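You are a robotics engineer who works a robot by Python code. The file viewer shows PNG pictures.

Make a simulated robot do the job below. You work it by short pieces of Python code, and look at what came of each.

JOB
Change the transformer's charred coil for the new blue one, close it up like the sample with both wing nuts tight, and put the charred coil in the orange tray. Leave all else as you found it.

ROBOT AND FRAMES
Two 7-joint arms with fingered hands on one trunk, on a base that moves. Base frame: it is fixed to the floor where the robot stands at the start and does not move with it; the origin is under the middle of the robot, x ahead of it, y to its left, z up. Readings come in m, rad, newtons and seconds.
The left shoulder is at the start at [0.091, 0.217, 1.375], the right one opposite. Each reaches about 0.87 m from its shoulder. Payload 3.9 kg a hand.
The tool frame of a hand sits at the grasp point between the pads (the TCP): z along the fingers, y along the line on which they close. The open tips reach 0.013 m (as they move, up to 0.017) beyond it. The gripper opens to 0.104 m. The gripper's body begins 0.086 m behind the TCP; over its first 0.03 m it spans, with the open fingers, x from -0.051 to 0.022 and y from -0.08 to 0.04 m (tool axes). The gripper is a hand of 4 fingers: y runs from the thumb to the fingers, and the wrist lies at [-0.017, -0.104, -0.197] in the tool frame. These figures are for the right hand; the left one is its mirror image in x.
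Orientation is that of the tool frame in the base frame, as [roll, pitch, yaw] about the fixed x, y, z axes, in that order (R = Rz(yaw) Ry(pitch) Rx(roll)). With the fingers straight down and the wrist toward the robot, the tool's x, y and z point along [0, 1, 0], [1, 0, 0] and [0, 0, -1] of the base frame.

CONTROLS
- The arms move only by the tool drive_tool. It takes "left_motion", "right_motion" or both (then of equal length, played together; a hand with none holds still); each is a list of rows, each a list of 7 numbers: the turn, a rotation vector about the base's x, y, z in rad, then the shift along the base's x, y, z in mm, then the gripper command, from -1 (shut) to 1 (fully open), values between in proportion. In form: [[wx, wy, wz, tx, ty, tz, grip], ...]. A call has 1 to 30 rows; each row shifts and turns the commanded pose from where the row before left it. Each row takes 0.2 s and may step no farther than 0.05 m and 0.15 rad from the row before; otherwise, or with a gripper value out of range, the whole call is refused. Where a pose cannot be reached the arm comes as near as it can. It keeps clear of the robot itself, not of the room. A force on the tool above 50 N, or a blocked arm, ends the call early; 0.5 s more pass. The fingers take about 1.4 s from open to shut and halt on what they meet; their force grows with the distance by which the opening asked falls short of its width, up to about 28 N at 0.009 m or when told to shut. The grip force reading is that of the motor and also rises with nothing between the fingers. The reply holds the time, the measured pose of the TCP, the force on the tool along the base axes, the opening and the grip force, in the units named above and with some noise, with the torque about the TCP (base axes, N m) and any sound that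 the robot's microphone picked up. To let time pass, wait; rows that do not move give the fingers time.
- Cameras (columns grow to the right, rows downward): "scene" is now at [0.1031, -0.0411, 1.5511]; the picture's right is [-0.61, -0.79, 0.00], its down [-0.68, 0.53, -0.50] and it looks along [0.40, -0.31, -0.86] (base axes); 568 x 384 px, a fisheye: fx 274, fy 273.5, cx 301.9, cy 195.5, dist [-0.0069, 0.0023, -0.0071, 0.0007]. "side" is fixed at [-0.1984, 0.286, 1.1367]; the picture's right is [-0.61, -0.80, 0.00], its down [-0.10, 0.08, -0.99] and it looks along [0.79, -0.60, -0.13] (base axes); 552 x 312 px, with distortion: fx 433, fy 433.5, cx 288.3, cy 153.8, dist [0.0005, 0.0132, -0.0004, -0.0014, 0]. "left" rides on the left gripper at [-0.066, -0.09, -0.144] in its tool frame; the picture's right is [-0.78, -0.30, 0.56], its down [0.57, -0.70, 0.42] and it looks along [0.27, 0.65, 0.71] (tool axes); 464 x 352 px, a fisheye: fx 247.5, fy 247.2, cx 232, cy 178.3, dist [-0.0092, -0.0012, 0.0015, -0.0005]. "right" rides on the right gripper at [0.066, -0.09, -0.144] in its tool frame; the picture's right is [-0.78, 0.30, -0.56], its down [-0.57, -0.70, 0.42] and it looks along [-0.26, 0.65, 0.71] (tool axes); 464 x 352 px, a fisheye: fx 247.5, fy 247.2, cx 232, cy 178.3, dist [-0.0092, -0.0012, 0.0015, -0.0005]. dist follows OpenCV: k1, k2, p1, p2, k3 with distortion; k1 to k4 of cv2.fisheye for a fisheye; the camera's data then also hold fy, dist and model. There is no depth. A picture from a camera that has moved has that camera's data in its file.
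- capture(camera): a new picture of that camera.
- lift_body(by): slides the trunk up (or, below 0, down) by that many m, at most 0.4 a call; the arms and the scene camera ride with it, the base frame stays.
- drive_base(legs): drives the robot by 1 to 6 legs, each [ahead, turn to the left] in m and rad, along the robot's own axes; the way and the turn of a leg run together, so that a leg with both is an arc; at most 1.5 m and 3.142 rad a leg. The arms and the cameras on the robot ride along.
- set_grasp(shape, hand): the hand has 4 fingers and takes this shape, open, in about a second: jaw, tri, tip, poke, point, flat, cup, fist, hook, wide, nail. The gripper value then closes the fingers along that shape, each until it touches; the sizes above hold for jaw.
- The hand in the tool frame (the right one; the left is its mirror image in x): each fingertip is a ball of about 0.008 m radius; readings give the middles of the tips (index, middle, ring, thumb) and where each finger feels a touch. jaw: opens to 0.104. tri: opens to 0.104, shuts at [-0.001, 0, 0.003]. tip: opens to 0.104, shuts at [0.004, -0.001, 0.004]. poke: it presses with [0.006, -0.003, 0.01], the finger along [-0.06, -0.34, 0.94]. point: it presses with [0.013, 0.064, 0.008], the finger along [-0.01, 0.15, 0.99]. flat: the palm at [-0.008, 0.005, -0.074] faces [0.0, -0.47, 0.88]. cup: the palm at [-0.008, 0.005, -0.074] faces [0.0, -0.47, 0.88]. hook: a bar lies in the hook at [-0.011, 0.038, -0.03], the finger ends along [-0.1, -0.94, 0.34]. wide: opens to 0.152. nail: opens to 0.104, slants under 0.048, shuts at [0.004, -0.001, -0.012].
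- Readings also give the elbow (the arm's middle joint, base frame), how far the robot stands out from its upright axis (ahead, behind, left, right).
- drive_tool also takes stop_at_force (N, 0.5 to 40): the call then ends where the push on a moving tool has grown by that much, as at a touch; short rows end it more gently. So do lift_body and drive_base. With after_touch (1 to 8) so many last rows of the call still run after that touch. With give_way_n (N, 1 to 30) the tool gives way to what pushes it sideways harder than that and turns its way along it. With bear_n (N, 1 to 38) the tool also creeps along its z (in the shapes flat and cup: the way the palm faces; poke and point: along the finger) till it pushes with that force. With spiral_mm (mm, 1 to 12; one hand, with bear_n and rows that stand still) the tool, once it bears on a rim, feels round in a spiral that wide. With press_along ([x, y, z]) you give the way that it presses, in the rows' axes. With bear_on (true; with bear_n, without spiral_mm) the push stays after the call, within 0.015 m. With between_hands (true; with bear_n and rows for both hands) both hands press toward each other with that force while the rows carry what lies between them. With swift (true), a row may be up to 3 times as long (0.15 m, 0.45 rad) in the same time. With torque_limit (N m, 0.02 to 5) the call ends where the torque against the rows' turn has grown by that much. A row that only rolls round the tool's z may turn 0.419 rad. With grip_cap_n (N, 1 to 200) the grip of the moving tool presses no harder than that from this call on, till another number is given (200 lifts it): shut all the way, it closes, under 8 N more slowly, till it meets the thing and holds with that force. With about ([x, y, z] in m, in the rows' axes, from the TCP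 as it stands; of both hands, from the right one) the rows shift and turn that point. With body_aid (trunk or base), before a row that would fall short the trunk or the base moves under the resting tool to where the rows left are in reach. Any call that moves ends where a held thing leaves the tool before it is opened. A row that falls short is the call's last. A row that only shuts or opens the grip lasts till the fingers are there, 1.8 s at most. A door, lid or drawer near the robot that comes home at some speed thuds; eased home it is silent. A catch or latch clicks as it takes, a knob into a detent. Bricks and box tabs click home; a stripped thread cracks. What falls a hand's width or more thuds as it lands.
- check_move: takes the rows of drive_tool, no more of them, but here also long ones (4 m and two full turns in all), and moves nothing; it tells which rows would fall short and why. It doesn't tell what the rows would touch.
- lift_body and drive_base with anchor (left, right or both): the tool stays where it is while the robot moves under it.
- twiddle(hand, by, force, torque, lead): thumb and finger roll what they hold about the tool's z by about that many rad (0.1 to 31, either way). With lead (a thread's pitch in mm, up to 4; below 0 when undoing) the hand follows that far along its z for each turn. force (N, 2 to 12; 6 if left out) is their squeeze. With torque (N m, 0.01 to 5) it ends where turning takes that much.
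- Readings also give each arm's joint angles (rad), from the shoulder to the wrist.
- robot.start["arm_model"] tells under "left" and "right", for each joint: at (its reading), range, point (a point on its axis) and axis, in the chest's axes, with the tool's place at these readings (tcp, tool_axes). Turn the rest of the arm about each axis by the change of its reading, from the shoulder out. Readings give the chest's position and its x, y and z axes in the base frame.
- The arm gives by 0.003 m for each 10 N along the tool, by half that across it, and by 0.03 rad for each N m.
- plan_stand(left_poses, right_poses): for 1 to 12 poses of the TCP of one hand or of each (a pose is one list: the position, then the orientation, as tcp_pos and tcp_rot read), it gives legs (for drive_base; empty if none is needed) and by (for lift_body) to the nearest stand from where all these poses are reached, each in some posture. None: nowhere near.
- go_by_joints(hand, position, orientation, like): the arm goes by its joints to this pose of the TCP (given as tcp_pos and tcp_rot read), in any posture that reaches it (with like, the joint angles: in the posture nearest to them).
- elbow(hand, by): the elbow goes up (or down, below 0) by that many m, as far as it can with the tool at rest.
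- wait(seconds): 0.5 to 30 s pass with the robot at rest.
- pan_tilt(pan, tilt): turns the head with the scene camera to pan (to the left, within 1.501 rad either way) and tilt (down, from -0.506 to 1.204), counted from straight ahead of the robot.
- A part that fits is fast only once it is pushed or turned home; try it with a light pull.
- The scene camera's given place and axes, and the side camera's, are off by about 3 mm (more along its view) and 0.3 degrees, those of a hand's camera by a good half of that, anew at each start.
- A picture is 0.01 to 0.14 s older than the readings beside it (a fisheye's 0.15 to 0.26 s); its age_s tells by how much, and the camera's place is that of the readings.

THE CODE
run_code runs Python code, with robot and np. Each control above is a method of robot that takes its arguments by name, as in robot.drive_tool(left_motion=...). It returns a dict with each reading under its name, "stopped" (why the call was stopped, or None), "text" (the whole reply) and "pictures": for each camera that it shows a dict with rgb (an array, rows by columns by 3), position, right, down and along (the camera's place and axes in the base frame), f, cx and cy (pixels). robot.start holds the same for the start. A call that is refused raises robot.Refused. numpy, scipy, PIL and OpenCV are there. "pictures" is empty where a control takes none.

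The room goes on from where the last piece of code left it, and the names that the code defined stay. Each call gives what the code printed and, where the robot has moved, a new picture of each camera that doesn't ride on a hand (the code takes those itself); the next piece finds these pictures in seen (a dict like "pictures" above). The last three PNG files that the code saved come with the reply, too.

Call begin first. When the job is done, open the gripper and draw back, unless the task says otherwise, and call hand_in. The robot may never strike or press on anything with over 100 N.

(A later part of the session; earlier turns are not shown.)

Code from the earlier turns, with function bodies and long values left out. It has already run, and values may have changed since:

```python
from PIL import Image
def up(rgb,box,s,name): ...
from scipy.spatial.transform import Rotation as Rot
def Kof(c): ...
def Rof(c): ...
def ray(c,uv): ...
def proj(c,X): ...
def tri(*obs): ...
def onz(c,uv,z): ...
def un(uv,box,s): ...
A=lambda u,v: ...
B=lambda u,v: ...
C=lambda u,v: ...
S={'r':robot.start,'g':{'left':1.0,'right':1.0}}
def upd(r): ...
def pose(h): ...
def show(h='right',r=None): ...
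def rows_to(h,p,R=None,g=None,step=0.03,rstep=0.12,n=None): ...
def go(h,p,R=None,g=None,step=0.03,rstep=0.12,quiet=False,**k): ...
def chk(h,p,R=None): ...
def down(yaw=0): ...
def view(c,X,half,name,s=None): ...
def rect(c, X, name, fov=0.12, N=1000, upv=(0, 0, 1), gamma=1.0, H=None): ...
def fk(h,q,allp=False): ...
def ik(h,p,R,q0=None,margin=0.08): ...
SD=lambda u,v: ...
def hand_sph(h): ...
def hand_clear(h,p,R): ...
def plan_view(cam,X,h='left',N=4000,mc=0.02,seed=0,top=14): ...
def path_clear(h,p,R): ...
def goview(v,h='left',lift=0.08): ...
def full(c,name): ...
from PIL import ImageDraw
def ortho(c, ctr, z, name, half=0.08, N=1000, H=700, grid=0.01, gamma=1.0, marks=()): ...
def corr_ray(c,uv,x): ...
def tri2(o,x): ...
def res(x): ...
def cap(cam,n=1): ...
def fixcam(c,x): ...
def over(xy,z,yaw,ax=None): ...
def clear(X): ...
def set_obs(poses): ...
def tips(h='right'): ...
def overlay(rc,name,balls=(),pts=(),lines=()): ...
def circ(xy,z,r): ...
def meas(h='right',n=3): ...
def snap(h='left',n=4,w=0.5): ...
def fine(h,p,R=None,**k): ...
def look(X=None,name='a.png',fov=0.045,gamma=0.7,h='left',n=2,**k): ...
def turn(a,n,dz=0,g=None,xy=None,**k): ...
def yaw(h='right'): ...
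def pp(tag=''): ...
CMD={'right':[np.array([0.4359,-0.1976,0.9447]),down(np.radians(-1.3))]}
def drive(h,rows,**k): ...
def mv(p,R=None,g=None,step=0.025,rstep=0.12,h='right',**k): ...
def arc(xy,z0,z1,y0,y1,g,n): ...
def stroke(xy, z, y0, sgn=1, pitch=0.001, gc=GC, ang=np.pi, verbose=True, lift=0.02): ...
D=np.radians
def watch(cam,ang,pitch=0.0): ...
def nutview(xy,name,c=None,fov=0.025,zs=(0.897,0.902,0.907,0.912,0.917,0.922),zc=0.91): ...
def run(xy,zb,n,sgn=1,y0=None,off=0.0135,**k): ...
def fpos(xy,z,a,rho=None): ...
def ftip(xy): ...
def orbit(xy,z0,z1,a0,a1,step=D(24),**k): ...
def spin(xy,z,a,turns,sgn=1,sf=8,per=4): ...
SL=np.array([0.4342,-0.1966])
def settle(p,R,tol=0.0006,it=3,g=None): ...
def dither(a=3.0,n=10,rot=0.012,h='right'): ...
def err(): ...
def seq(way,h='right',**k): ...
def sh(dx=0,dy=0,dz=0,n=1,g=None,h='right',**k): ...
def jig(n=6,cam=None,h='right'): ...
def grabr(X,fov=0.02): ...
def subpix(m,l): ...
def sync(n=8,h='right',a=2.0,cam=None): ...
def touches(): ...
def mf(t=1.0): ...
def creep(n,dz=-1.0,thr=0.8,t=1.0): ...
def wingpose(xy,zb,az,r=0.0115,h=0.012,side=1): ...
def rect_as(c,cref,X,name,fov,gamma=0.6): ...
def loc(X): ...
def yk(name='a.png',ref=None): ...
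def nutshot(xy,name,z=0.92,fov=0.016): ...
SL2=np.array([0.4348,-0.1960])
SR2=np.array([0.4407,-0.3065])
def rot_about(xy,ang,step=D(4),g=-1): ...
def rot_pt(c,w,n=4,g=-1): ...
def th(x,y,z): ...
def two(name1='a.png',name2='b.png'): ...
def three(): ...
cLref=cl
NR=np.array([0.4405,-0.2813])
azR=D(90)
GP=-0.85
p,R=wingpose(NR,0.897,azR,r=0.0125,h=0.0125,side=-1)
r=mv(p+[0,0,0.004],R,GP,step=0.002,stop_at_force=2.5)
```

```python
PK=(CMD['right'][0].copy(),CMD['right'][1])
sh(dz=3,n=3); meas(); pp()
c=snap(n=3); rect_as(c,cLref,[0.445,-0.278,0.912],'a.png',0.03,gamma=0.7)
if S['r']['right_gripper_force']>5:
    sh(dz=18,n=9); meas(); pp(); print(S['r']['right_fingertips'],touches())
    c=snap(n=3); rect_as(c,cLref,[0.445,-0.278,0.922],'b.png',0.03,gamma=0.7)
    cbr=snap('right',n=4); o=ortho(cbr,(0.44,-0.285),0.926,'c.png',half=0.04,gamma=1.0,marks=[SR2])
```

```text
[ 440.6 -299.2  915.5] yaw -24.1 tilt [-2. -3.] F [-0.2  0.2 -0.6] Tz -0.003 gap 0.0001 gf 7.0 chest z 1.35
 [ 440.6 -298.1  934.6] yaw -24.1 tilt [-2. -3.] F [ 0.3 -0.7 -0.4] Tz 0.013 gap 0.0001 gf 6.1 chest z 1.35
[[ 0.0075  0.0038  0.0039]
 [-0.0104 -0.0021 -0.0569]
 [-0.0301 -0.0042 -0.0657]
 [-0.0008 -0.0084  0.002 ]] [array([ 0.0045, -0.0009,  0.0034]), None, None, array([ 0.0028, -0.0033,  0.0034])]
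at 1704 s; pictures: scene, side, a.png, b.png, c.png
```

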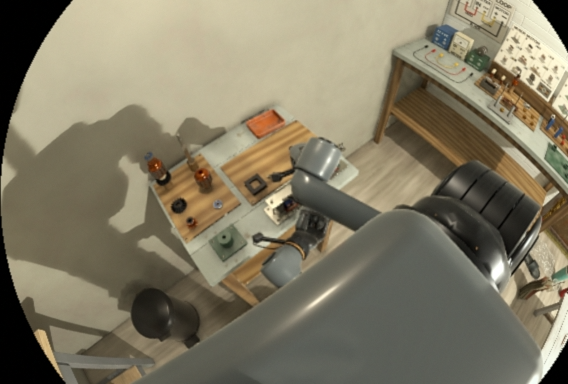

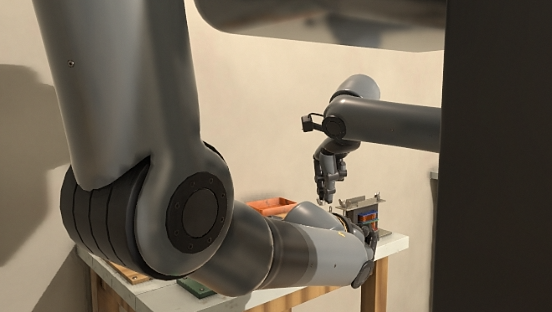

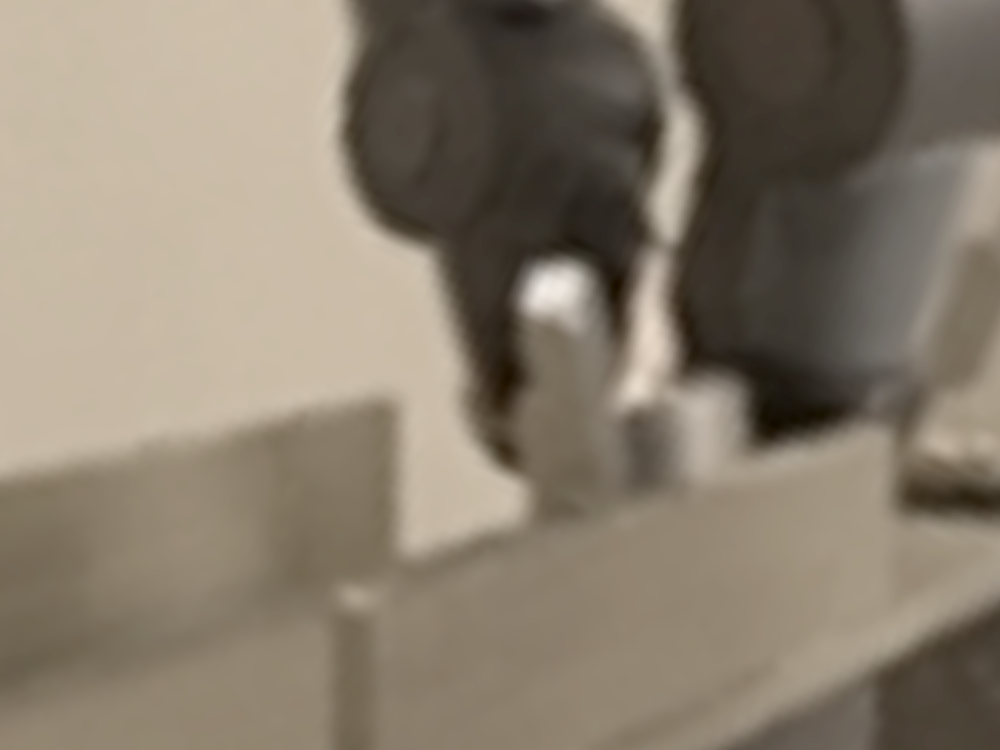

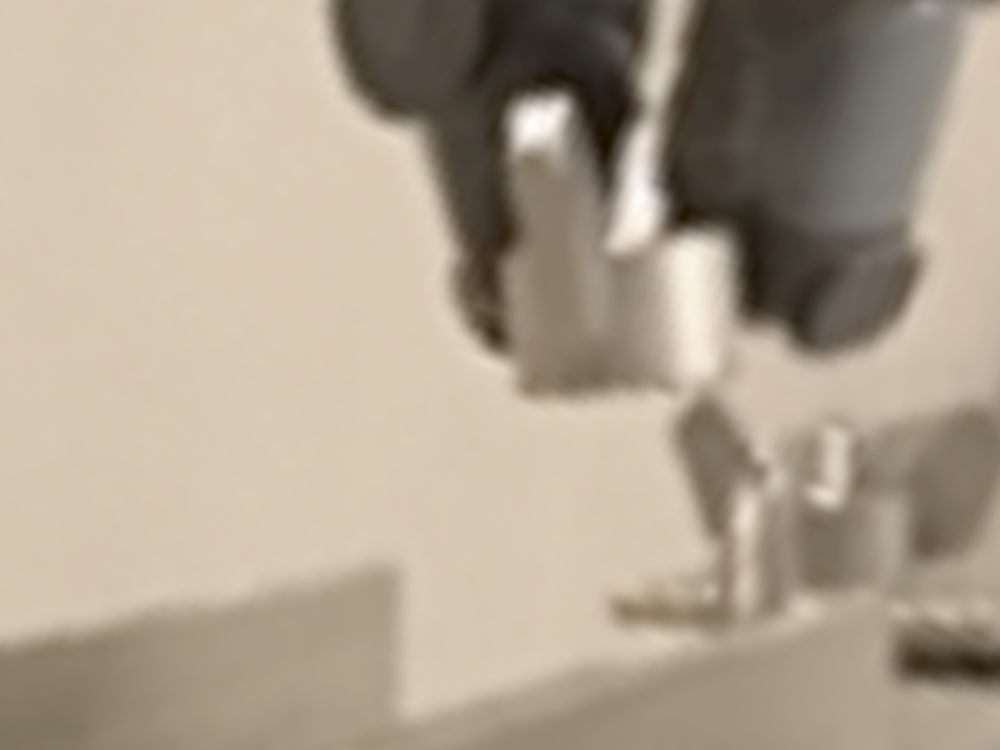

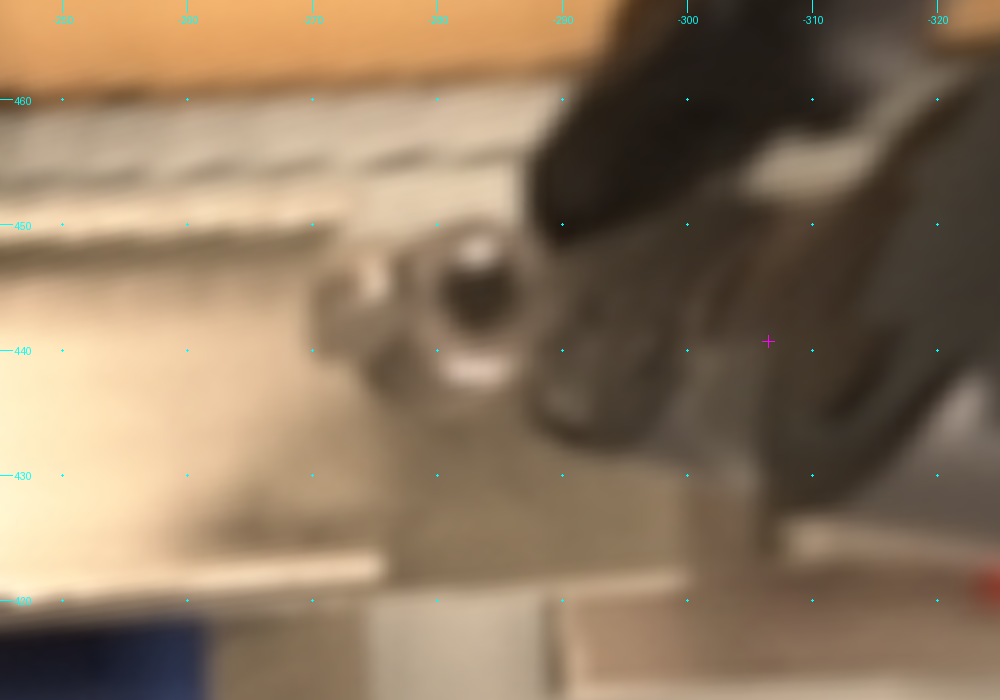

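```python
p0,R0=CMD['right']
hubw=np.array([0.4388,-0.2824,0.918])
HUB=R0.inv().apply(hubw-p0); print(HUB)
def hubpose(xy,zb,R): return np.array([xy[0],xy[1],zb])-R.apply(HUB),R
RN=R0
def Ry(a): return Rot.from_euler('z',a)*RN
mv(*hubpose(SL2,0.919,Ry(D(38))),g=-1,step=0.006,rstep=0.05)
mv(*hubpose(SL2,0.916,Ry(D(38))),g=-1,step=0.002)
meas(); pp(); nutshot(SL,'a.png')
rot_about(SL2,D(90))
meas(); pp(); nutshot(SL,'b.png')
```

```text
[ 0.0136 -0.0085  0.016 ]
 [ 446.  -207.7  933.1] yaw 14.0 tilt [-0. -1.] F [0.3 0.1 0.2] Tz -0.013 gap 0.0001 gf 6.9 chest z 1.3493
 [ 445.6 -183.5  932.1] yaw 104.1 tilt [0. 3.] F [-0.2  0.1  0.5] Tz 0.01 gap 0.0001 gf 7.1 chest z 1.3497
at 1720 s; pictures: scene, side, a.png, b.png
```

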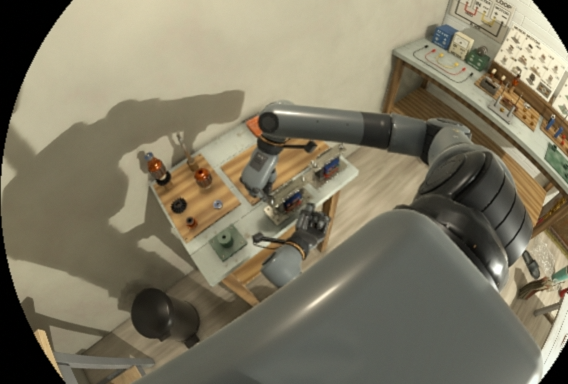

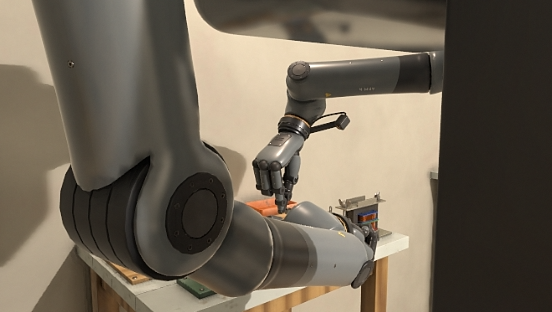

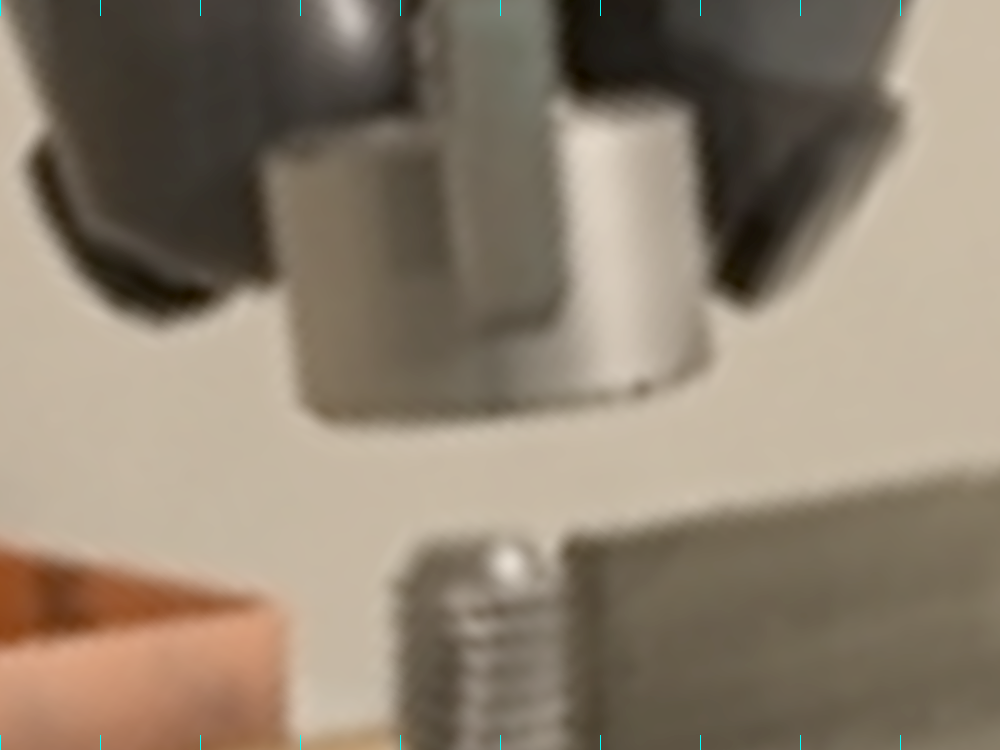

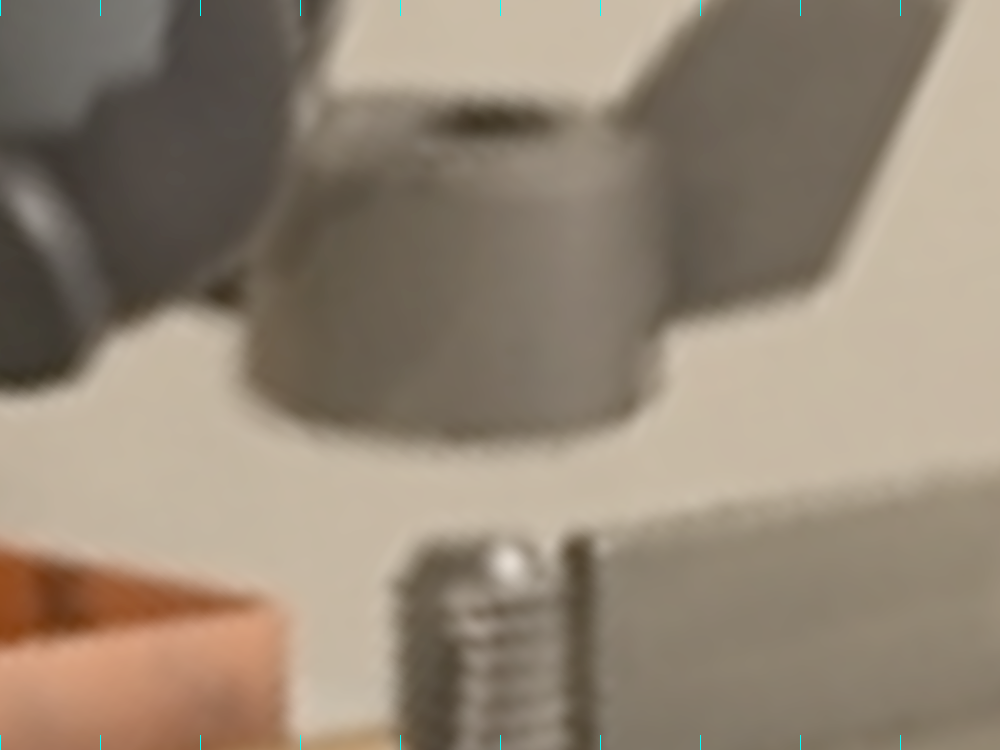

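```python
def ev(a): return np.array([np.cos(D(a)),np.sin(D(a)),0])
p0,R0=CMD['right']
hubw=np.r_[SL2,0.9183]+0.00103*ev(316)+0.0007*ev(46)
HUB=R0.inv().apply(hubw-p0); print(HUB)
w=D(5.7)*np.cross(ev(136),[0,0,1])+D(1.5)*np.cross(ev(226),[0,0,1])
R1=Rot.from_rotvec(w)*R0
RN=R1  # nut level, wing az 226
mv(*hubpose(SL2,0.9165,RN),g=-1,step=0.001,rstep=0.02)
meas(); pp(); nutshot(SL,'b.png')
rot_about(SL2,D(-90))
meas(); pp(); nutshot(SL,'a.png')
```

```text
[ 0.0125 -0.009   0.0137]
 [ 446.2 -183.9  930.1] yaw 103.9 tilt [-86.  53.] F [ 0.2  0.2 -0.2] Tz 0.0 gap 0.0001 gf 7.0 chest z 1.3497
 [ 446.3 -206.5  930. ] yaw 13.8 tilt [53. 92.] F [ 0.3 -0.2  0.3] Tz 0.03 gap 0.0001 gf 7.2 chest z 1.3498
at 1734 s; pictures: scene, side, b.png, a.png
```

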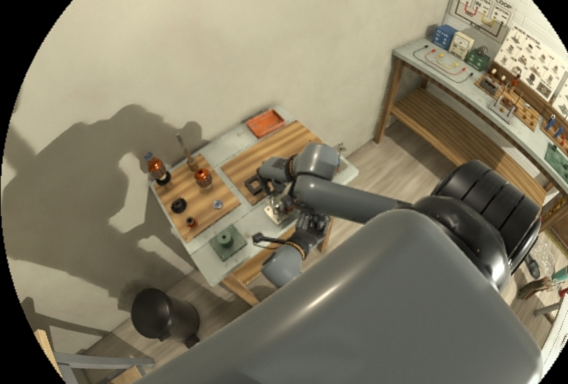

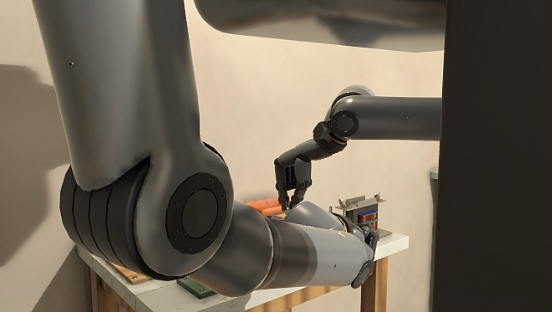

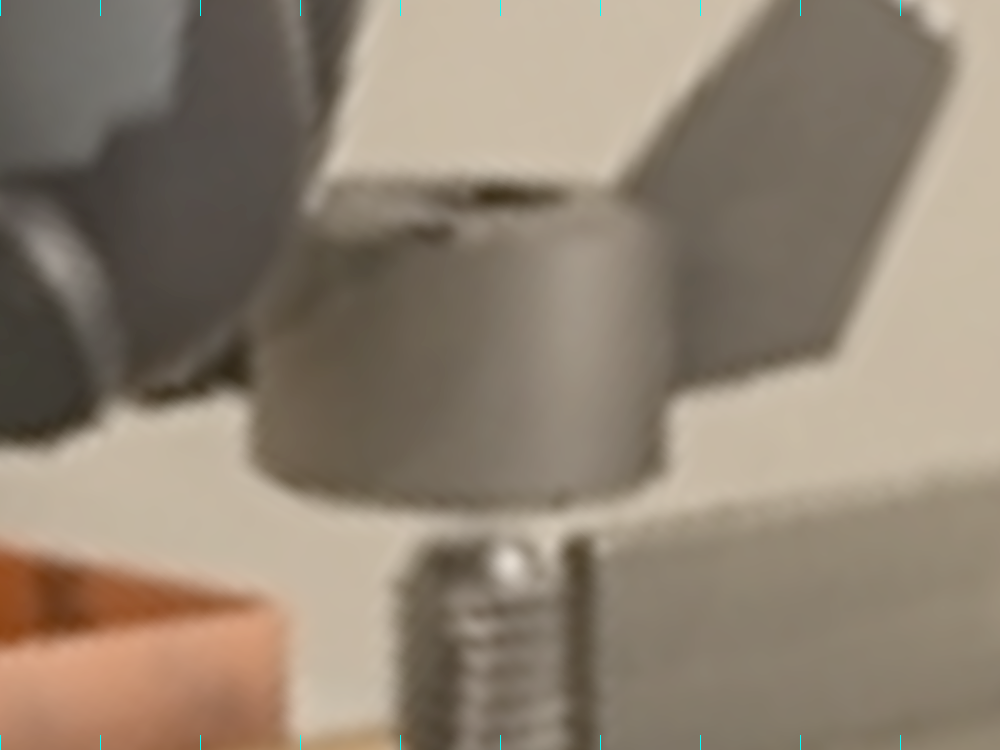

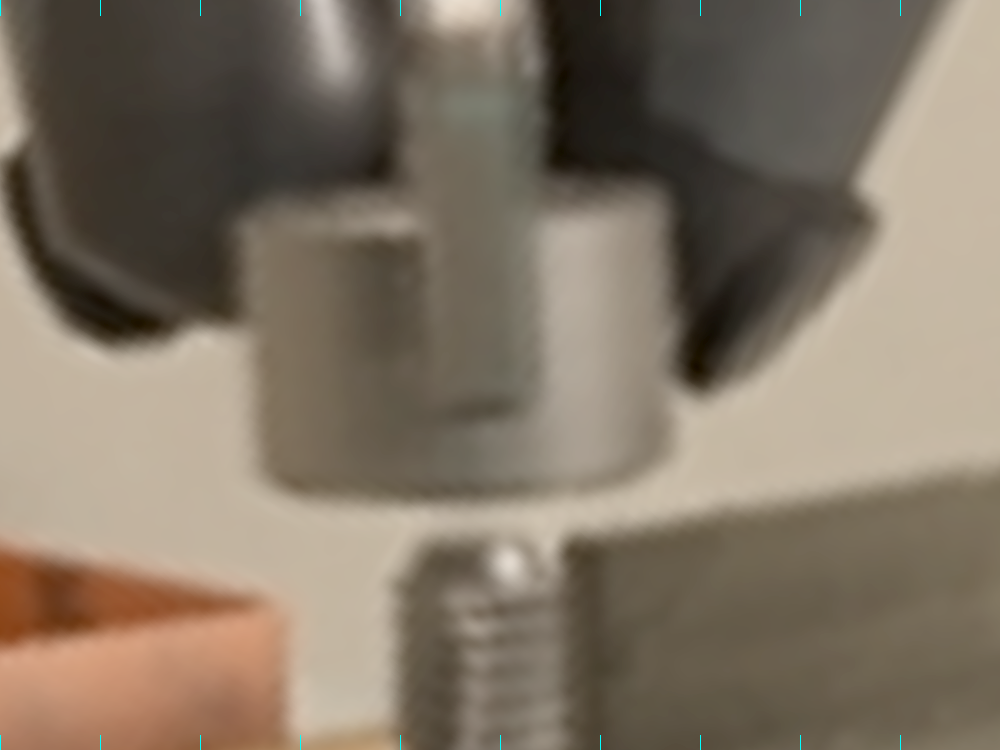

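```python
p0,R0=CMD['right']
hubw=np.r_[SL2,0.9163]+0.0003*ev(46)+0.0005*ev(-44)
HUB=R0.inv().apply(hubw-p0); print(HUB)
RN=Rot.from_rotvec(D(1.8)*np.cross(ev(46),[0,0,1]))*R0   # nut level, wing az 136
mv(*hubpose(SL2,0.921,RN),g=-1,step=0.002,rstep=0.02)
mv(*hubpose(SR2,0.921,RN),g=-1,step=0.006)
mv(*hubpose(SR2,0.9165,RN),g=-1,step=0.002)
def shotR(name):
    c=snap(n=5); rc=rect_as(c,cLref,np.r_[SR2,0.915],None,0.02,gamma=0.7)
    im=Image.fromarray(rc['rgb']); d=ImageDraw.Draw(im)
    for u in range(0,1000,100): d.line([(u,0),(u,15)],fill='cyan'); d.line([(u,735),(u,750)],fill='cyan')
    im.save(name); return rc
meas(); pp(); shotR('a.png')
rot_about(SR2,D(75))
meas(); pp(); shotR('b.png')
cbr=snap('right',n=4); rect(cbr,np.r_[SR2,0.915],'c.png',0.025)
```

```text
[ 0.0122 -0.0085  0.0139]
 [ 450.6 -316.2  930.8] yaw 13.9 tilt [ 68. 116.] F [ 0.2  0.2 -0.4] Tz 0.007 gap 0.0001 gf 7.1 chest z 1.3509
 [ 454.8 -298.8  931. ] yaw 88.7 tilt [-92. 102.] F [-0.1  0.5 -0.1] Tz 0.02 gap 0.0001 gf 6.7 chest z 1.3512
at 1756 s; pictures: scene, side, a.png, b.png, c.png
```

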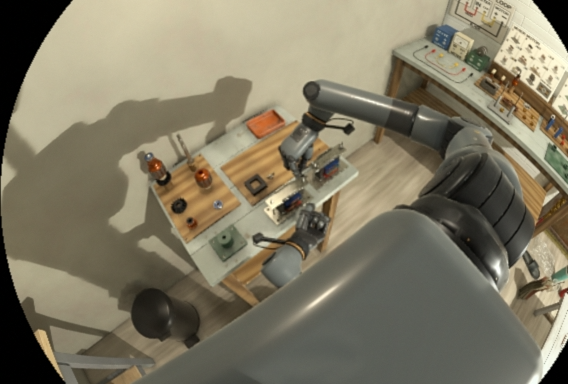

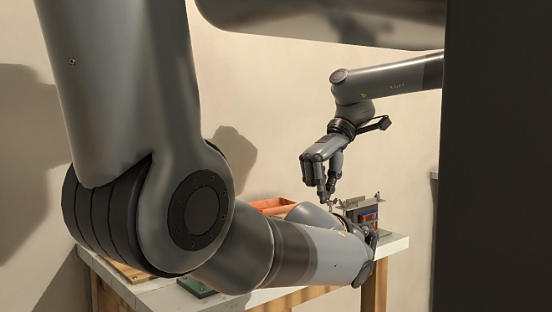

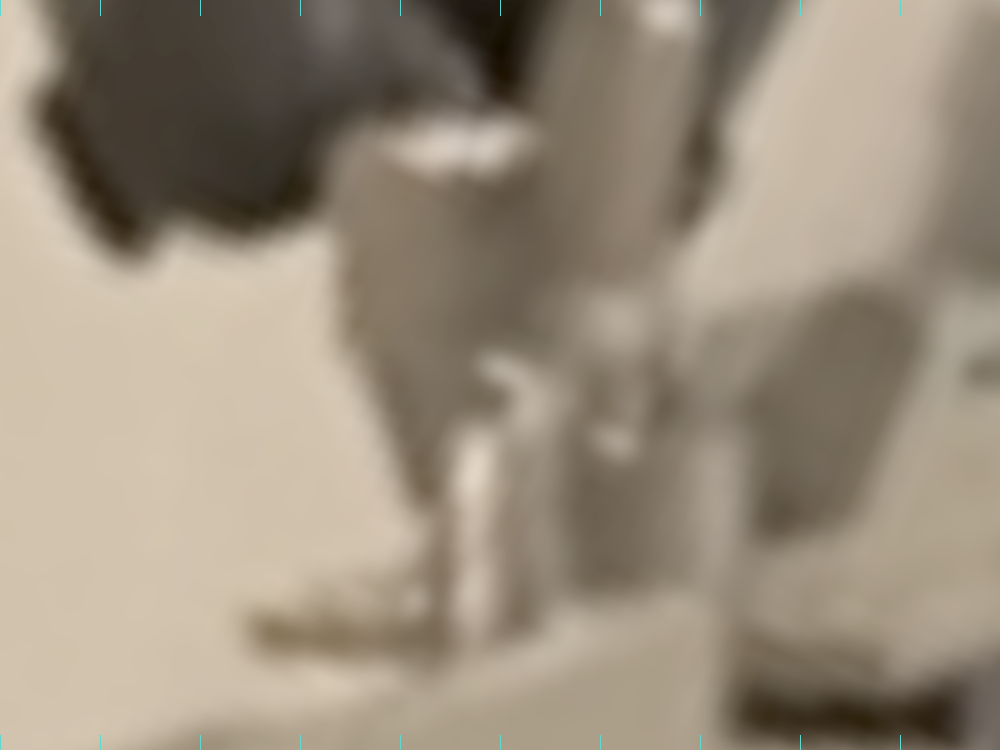

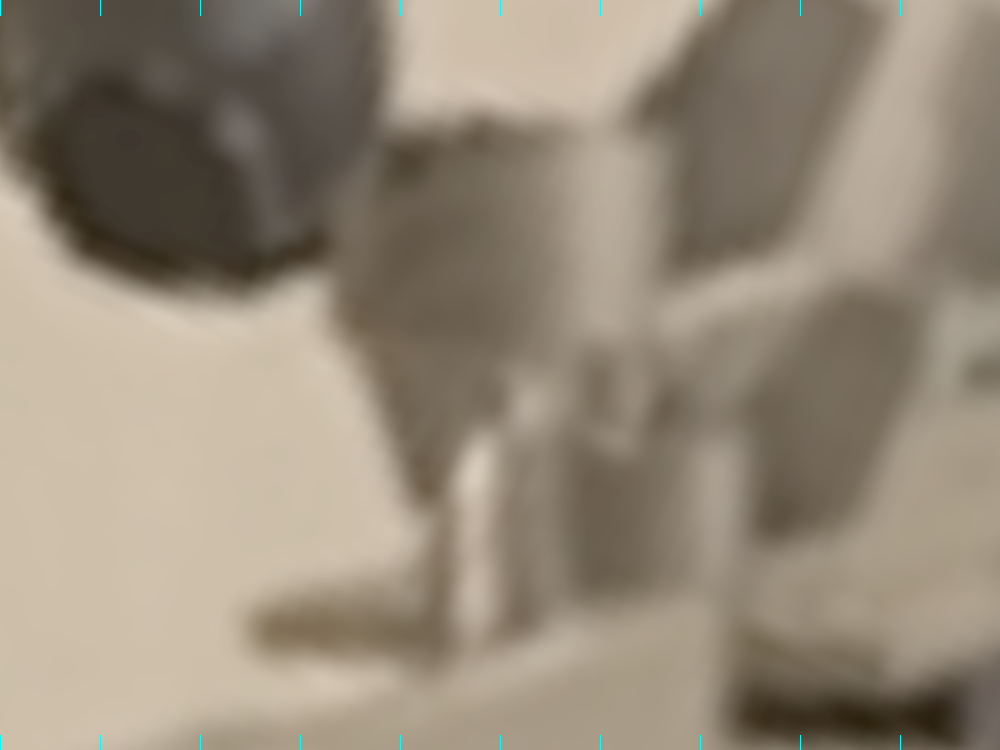

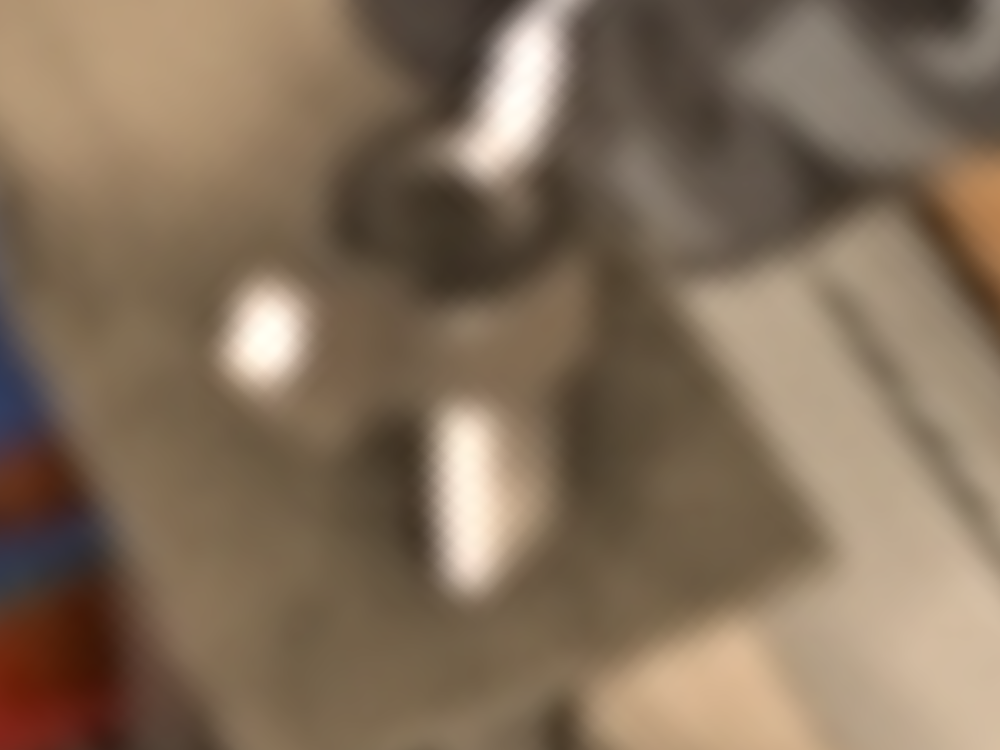

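```python
ims=[]
for da in (-43,-45):
    rot_about(SR2,D(da)); meas(); pp()
    cbr=snap('right',n=5); rc=rect(cbr,np.r_[SR2,0.915],None,0.025); print(rc['right'],rc['along'])
    im=Image.fromarray(rc['rgb']); d=ImageDraw.Draw(im)
    for z in (0.897,0.905,0.913,0.9165,0.9247):
        u,v=proj(rc,np.r_[SR2,z]); d.ellipse([u-2,v-2,u+2,v+2],fill='magenta')
    ims.append(im)
ims[0].save('a.png'); ims[1].save('b.png')
```

```text
[ 455.7 -309.8  930.2] yaw 46.1 tilt [ -1. 136.] F [0.2 0.2 0. ] Tz 0.0 gap 0.0001 gf 7.5 chest z 1.3521
[ 0.4151 -0.9098  0.    ] [ 0.5027  0.2294 -0.8334]
 [ 447.8 -319.7  931.4] yaw 0.7 tilt [95. 93.] F [-0.1  0.2 -0.1] Tz -0.023 gap 0.0001 gf 6.4 chest z 1.3526
[-0.3679 -0.9299  0.    ] [ 0.5196 -0.2056 -0.8293]
at 1770 s; pictures: scene, side, a.png, b.png
```

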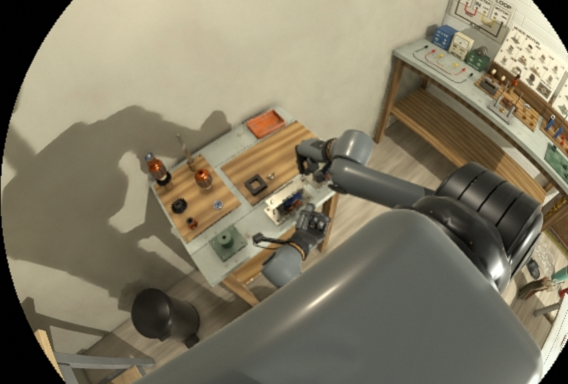

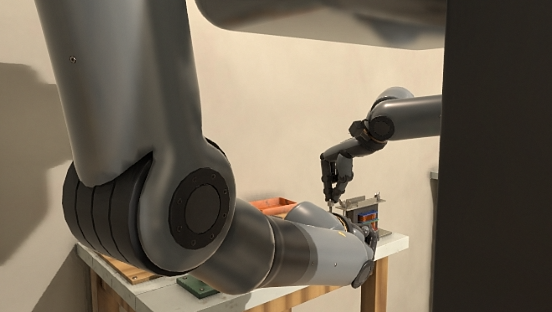

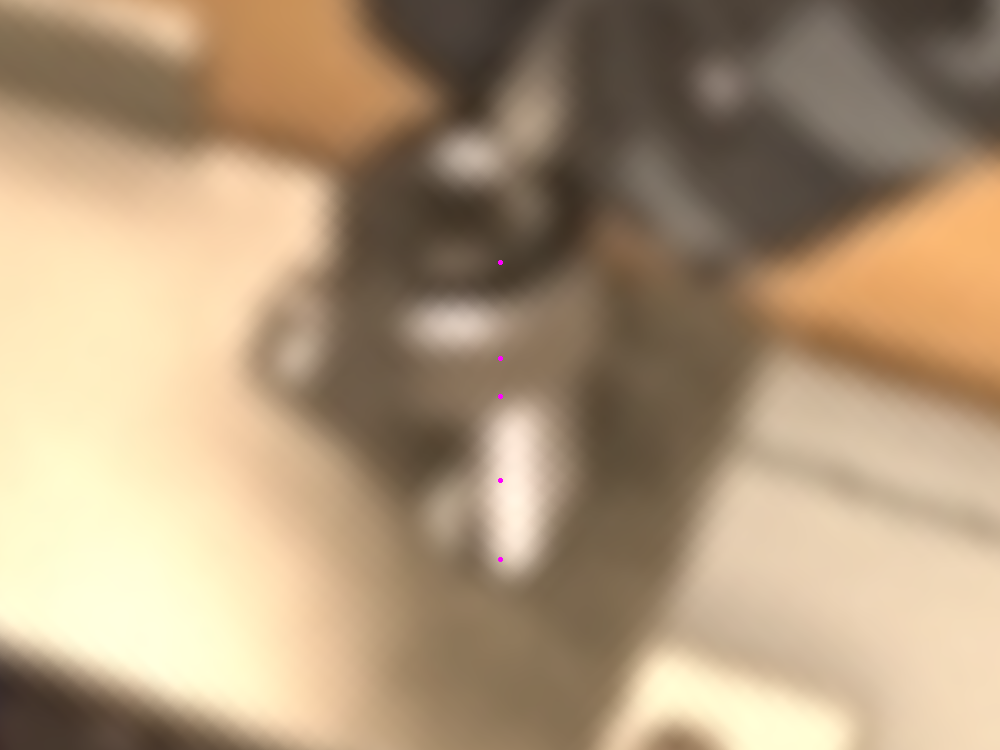

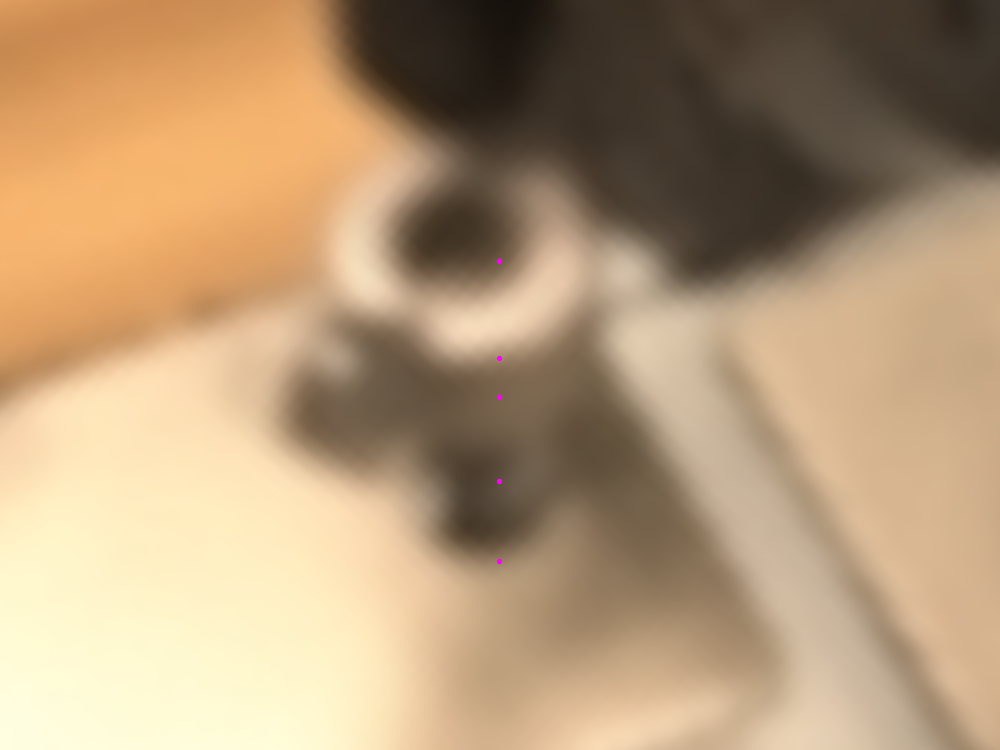

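```python
meas(); pp(); print(S['r']['right_fingertips'],touches()); shotR('a.png')
cbr=snap('right',n=5); rc=rect(cbr,np.r_[SR2,0.915],'b.png',0.025)
```

```text
[ 447.7 -319.8  931.4] yaw 0.8 tilt [95. 94.] F [-0.3 -0.6 -0.4] Tz 0.007 gap 0.0001 gf 7.2 chest z 1.3526
[[ 0.0076  0.002   0.0035]
 [-0.0104 -0.0021 -0.0569]
 [-0.0301 -0.0042 -0.0657]
 [-0.0006 -0.0062  0.0021]] [array([0.0058, 0.0017, 0.0041]), None, None, array([ 0.0031, -0.0018,  0.0026])]
at 1778 s; pictures: scene, side, a.png, b.png
```

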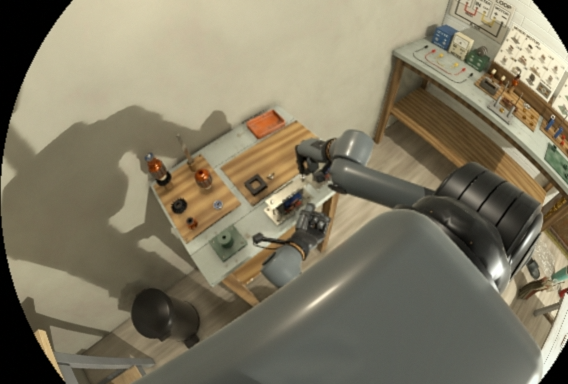

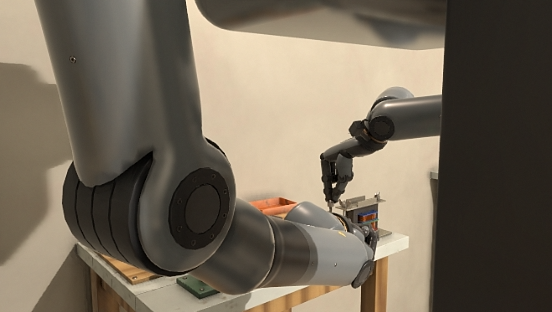

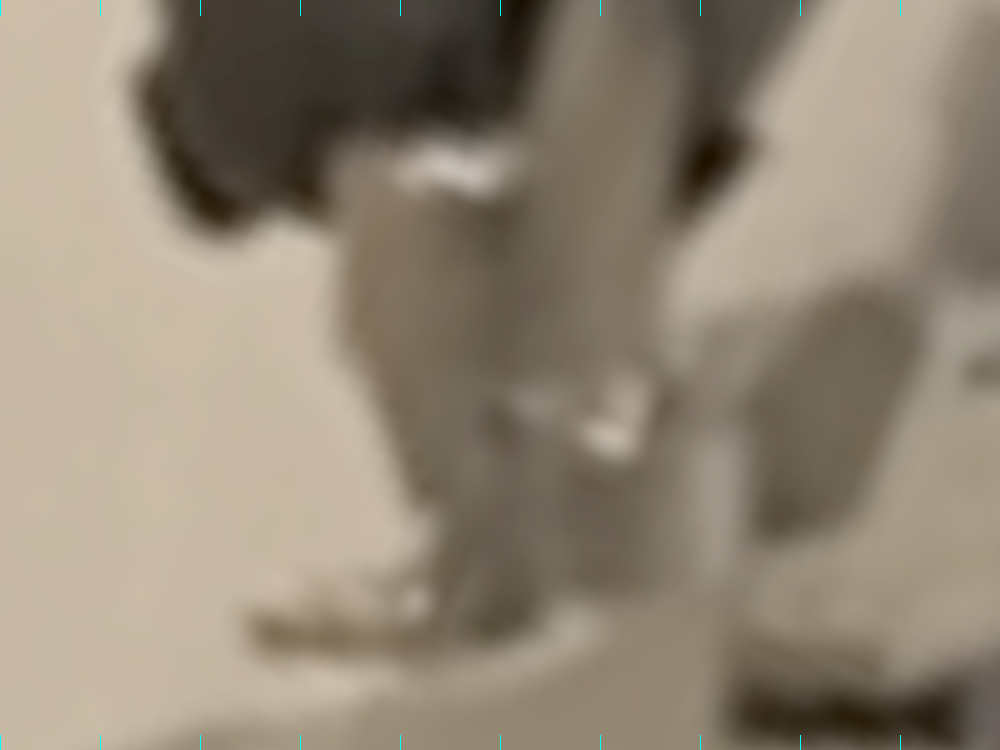

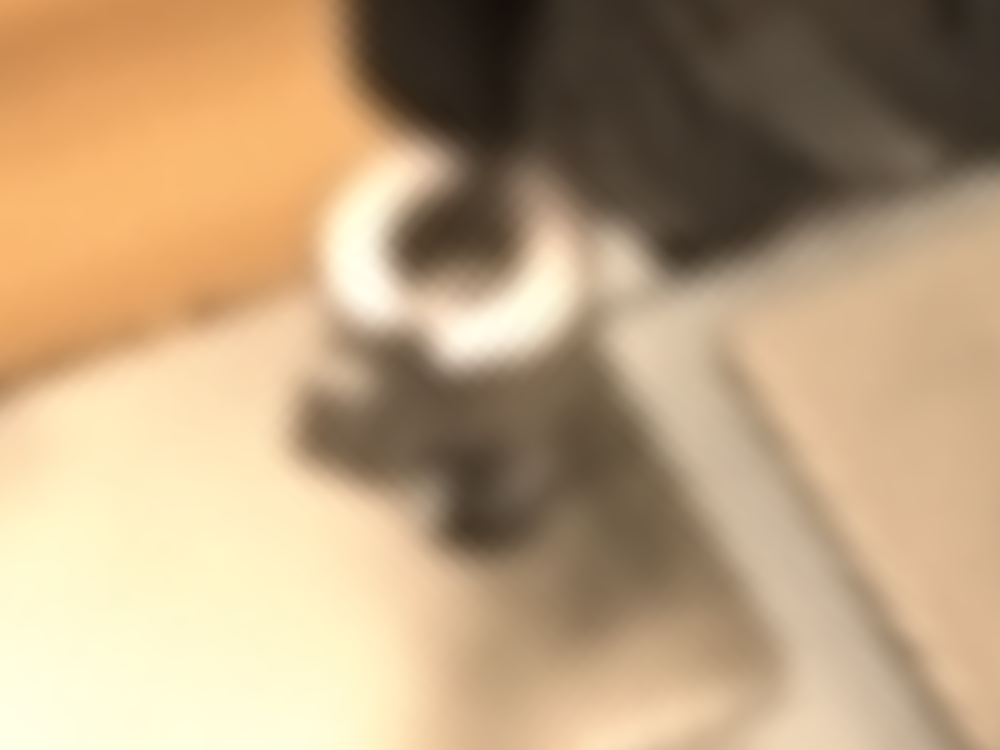

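```python
p0,R0=CMD['right']; q=p0+[0.0007,-0.0016,0]
r=seq([(q+[0,0,-0.0008],R0,-1,1),(q+[0,0,-0.0015],R0,-1,1),(q+[0,0,-0.008],R0,-1,4)],stop_at_force=4)
print(r['stopped'],[l for l in r['text'].split('\n') if 'sound' in l or 'heard' in l]); pp(); print(S['r']['right_fingertips'],touches())
shotR('a.png')
cbr=snap('right',n=4); rc=rect(cbr,np.r_[SR2,0.915],'b.png',0.025); pp()
```

```text
None []
 [ 447.9 -321.9  923.4] yaw 0.8 tilt [95. 94.] F [ 0.2  0.5 -0.4] Tz 0.0 gap 0.0001 gf 7.7 chest z 1.3526
[[0.0076, 0.002, 0.0035], [-0.0104, -0.0021, -0.0569], [-0.0301, -0.0042, -0.0657], [-0.001, -0.0046, 0.0021]] [array([0.0064, 0.0008, 0.0036]), None, None, array([ 0.0036, -0.0009,  0.0037])]
 [ 447.8 -321.9  923.4] yaw 0.8 tilt [95. 94.] F [0.2 0.3 0.7] Tz -0.02 gap 0.0001 gf 7.2 chest z 1.3526
at 1785 s; pictures: scene, side, a.png, b.png
```

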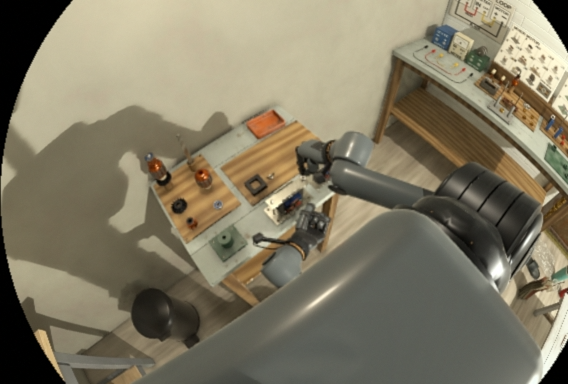

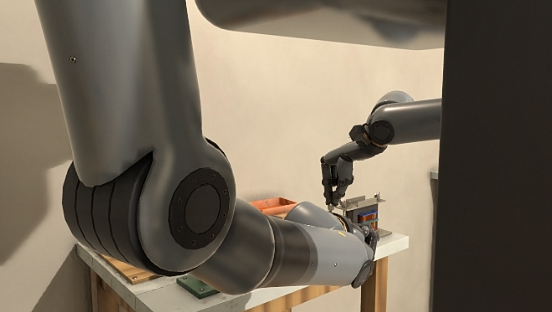

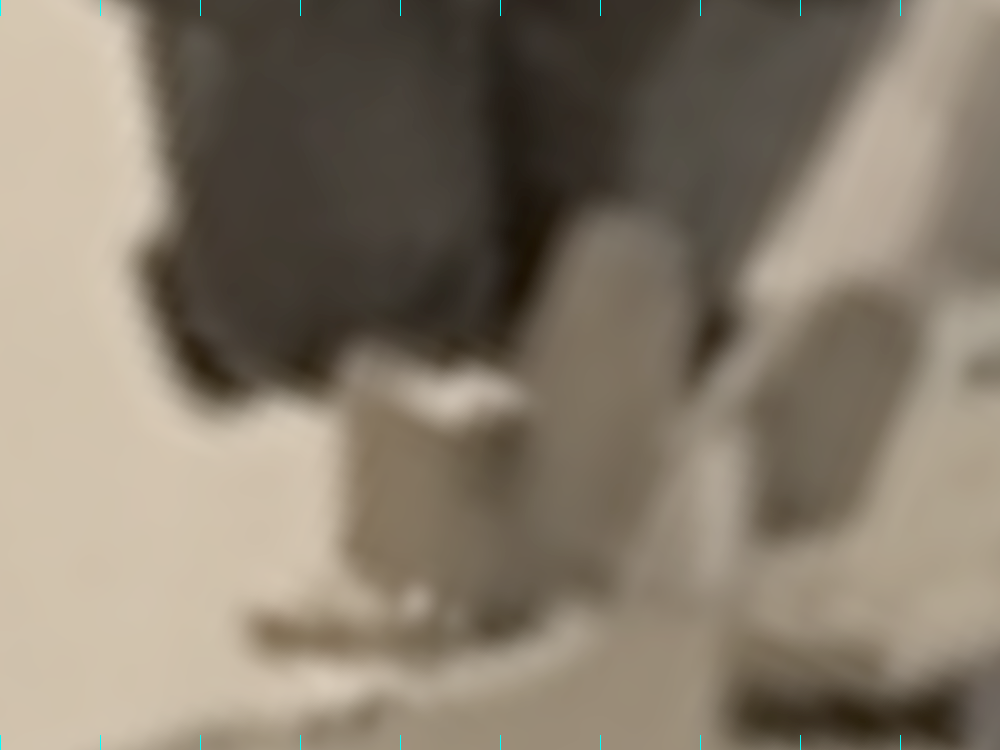

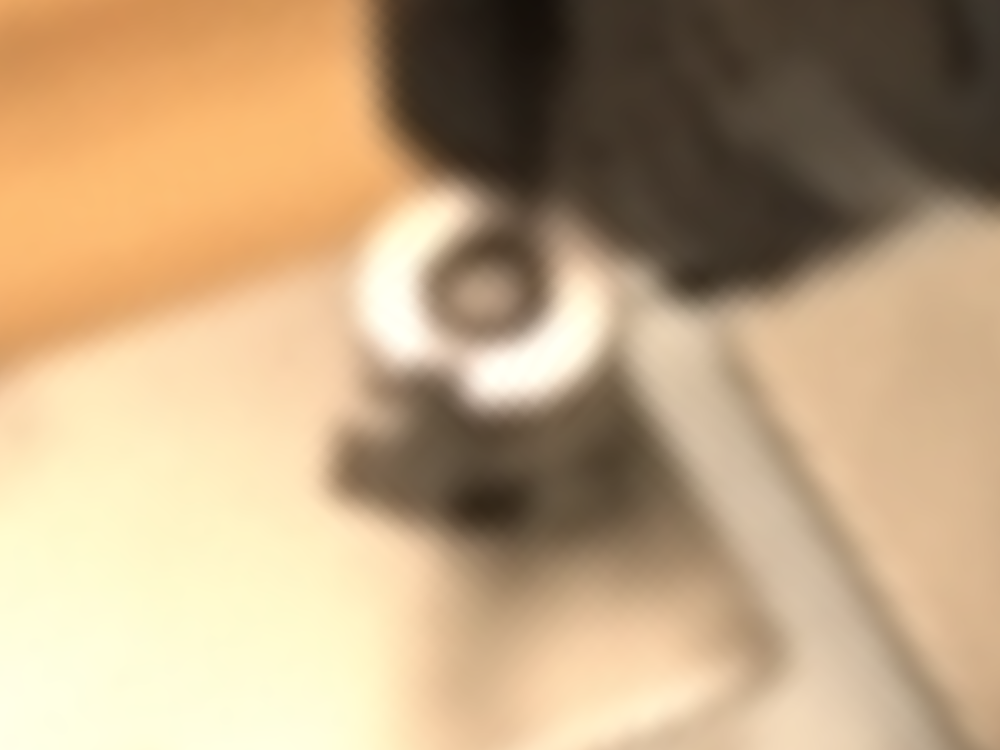

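```python
r=sh(dz=-3.5,n=3,stop_at_force=3); pp(r['stopped'])
shotR('a.png')
seq([(None,None,-0.75,2)]); pp(); print(touches())
sh(dz=22,n=6)
shotR('b.png')
cbr=snap('right',n=4); rc=rect(cbr,np.r_[SR2,0.91],'c.png',0.025); pp()
```

```text
None [ 448.7 -321.1  919.5] yaw 0.8 tilt [95. 94.] F [0.3 0.6 0.4] Tz -0.01 gap 0.0001 gf 6.6 chest z 1.3526
 [ 448.2 -320.8  919.4] yaw 0.9 tilt [95. 95.] F [-0.4 -0.5  0. ] Tz -0.03 gap 0.0147 gf 0.1 chest z 1.3526
[None, None, None, None]
 [ 447.9 -320.8  941.3] yaw 0.9 tilt [95. 95.] F [0.9 0.3 0.3] Tz -0.01 gap 0.0146 gf 0.1 chest z 1.3526
at 1798 s; pictures: scene, side, a.png, b.png, c.png
```

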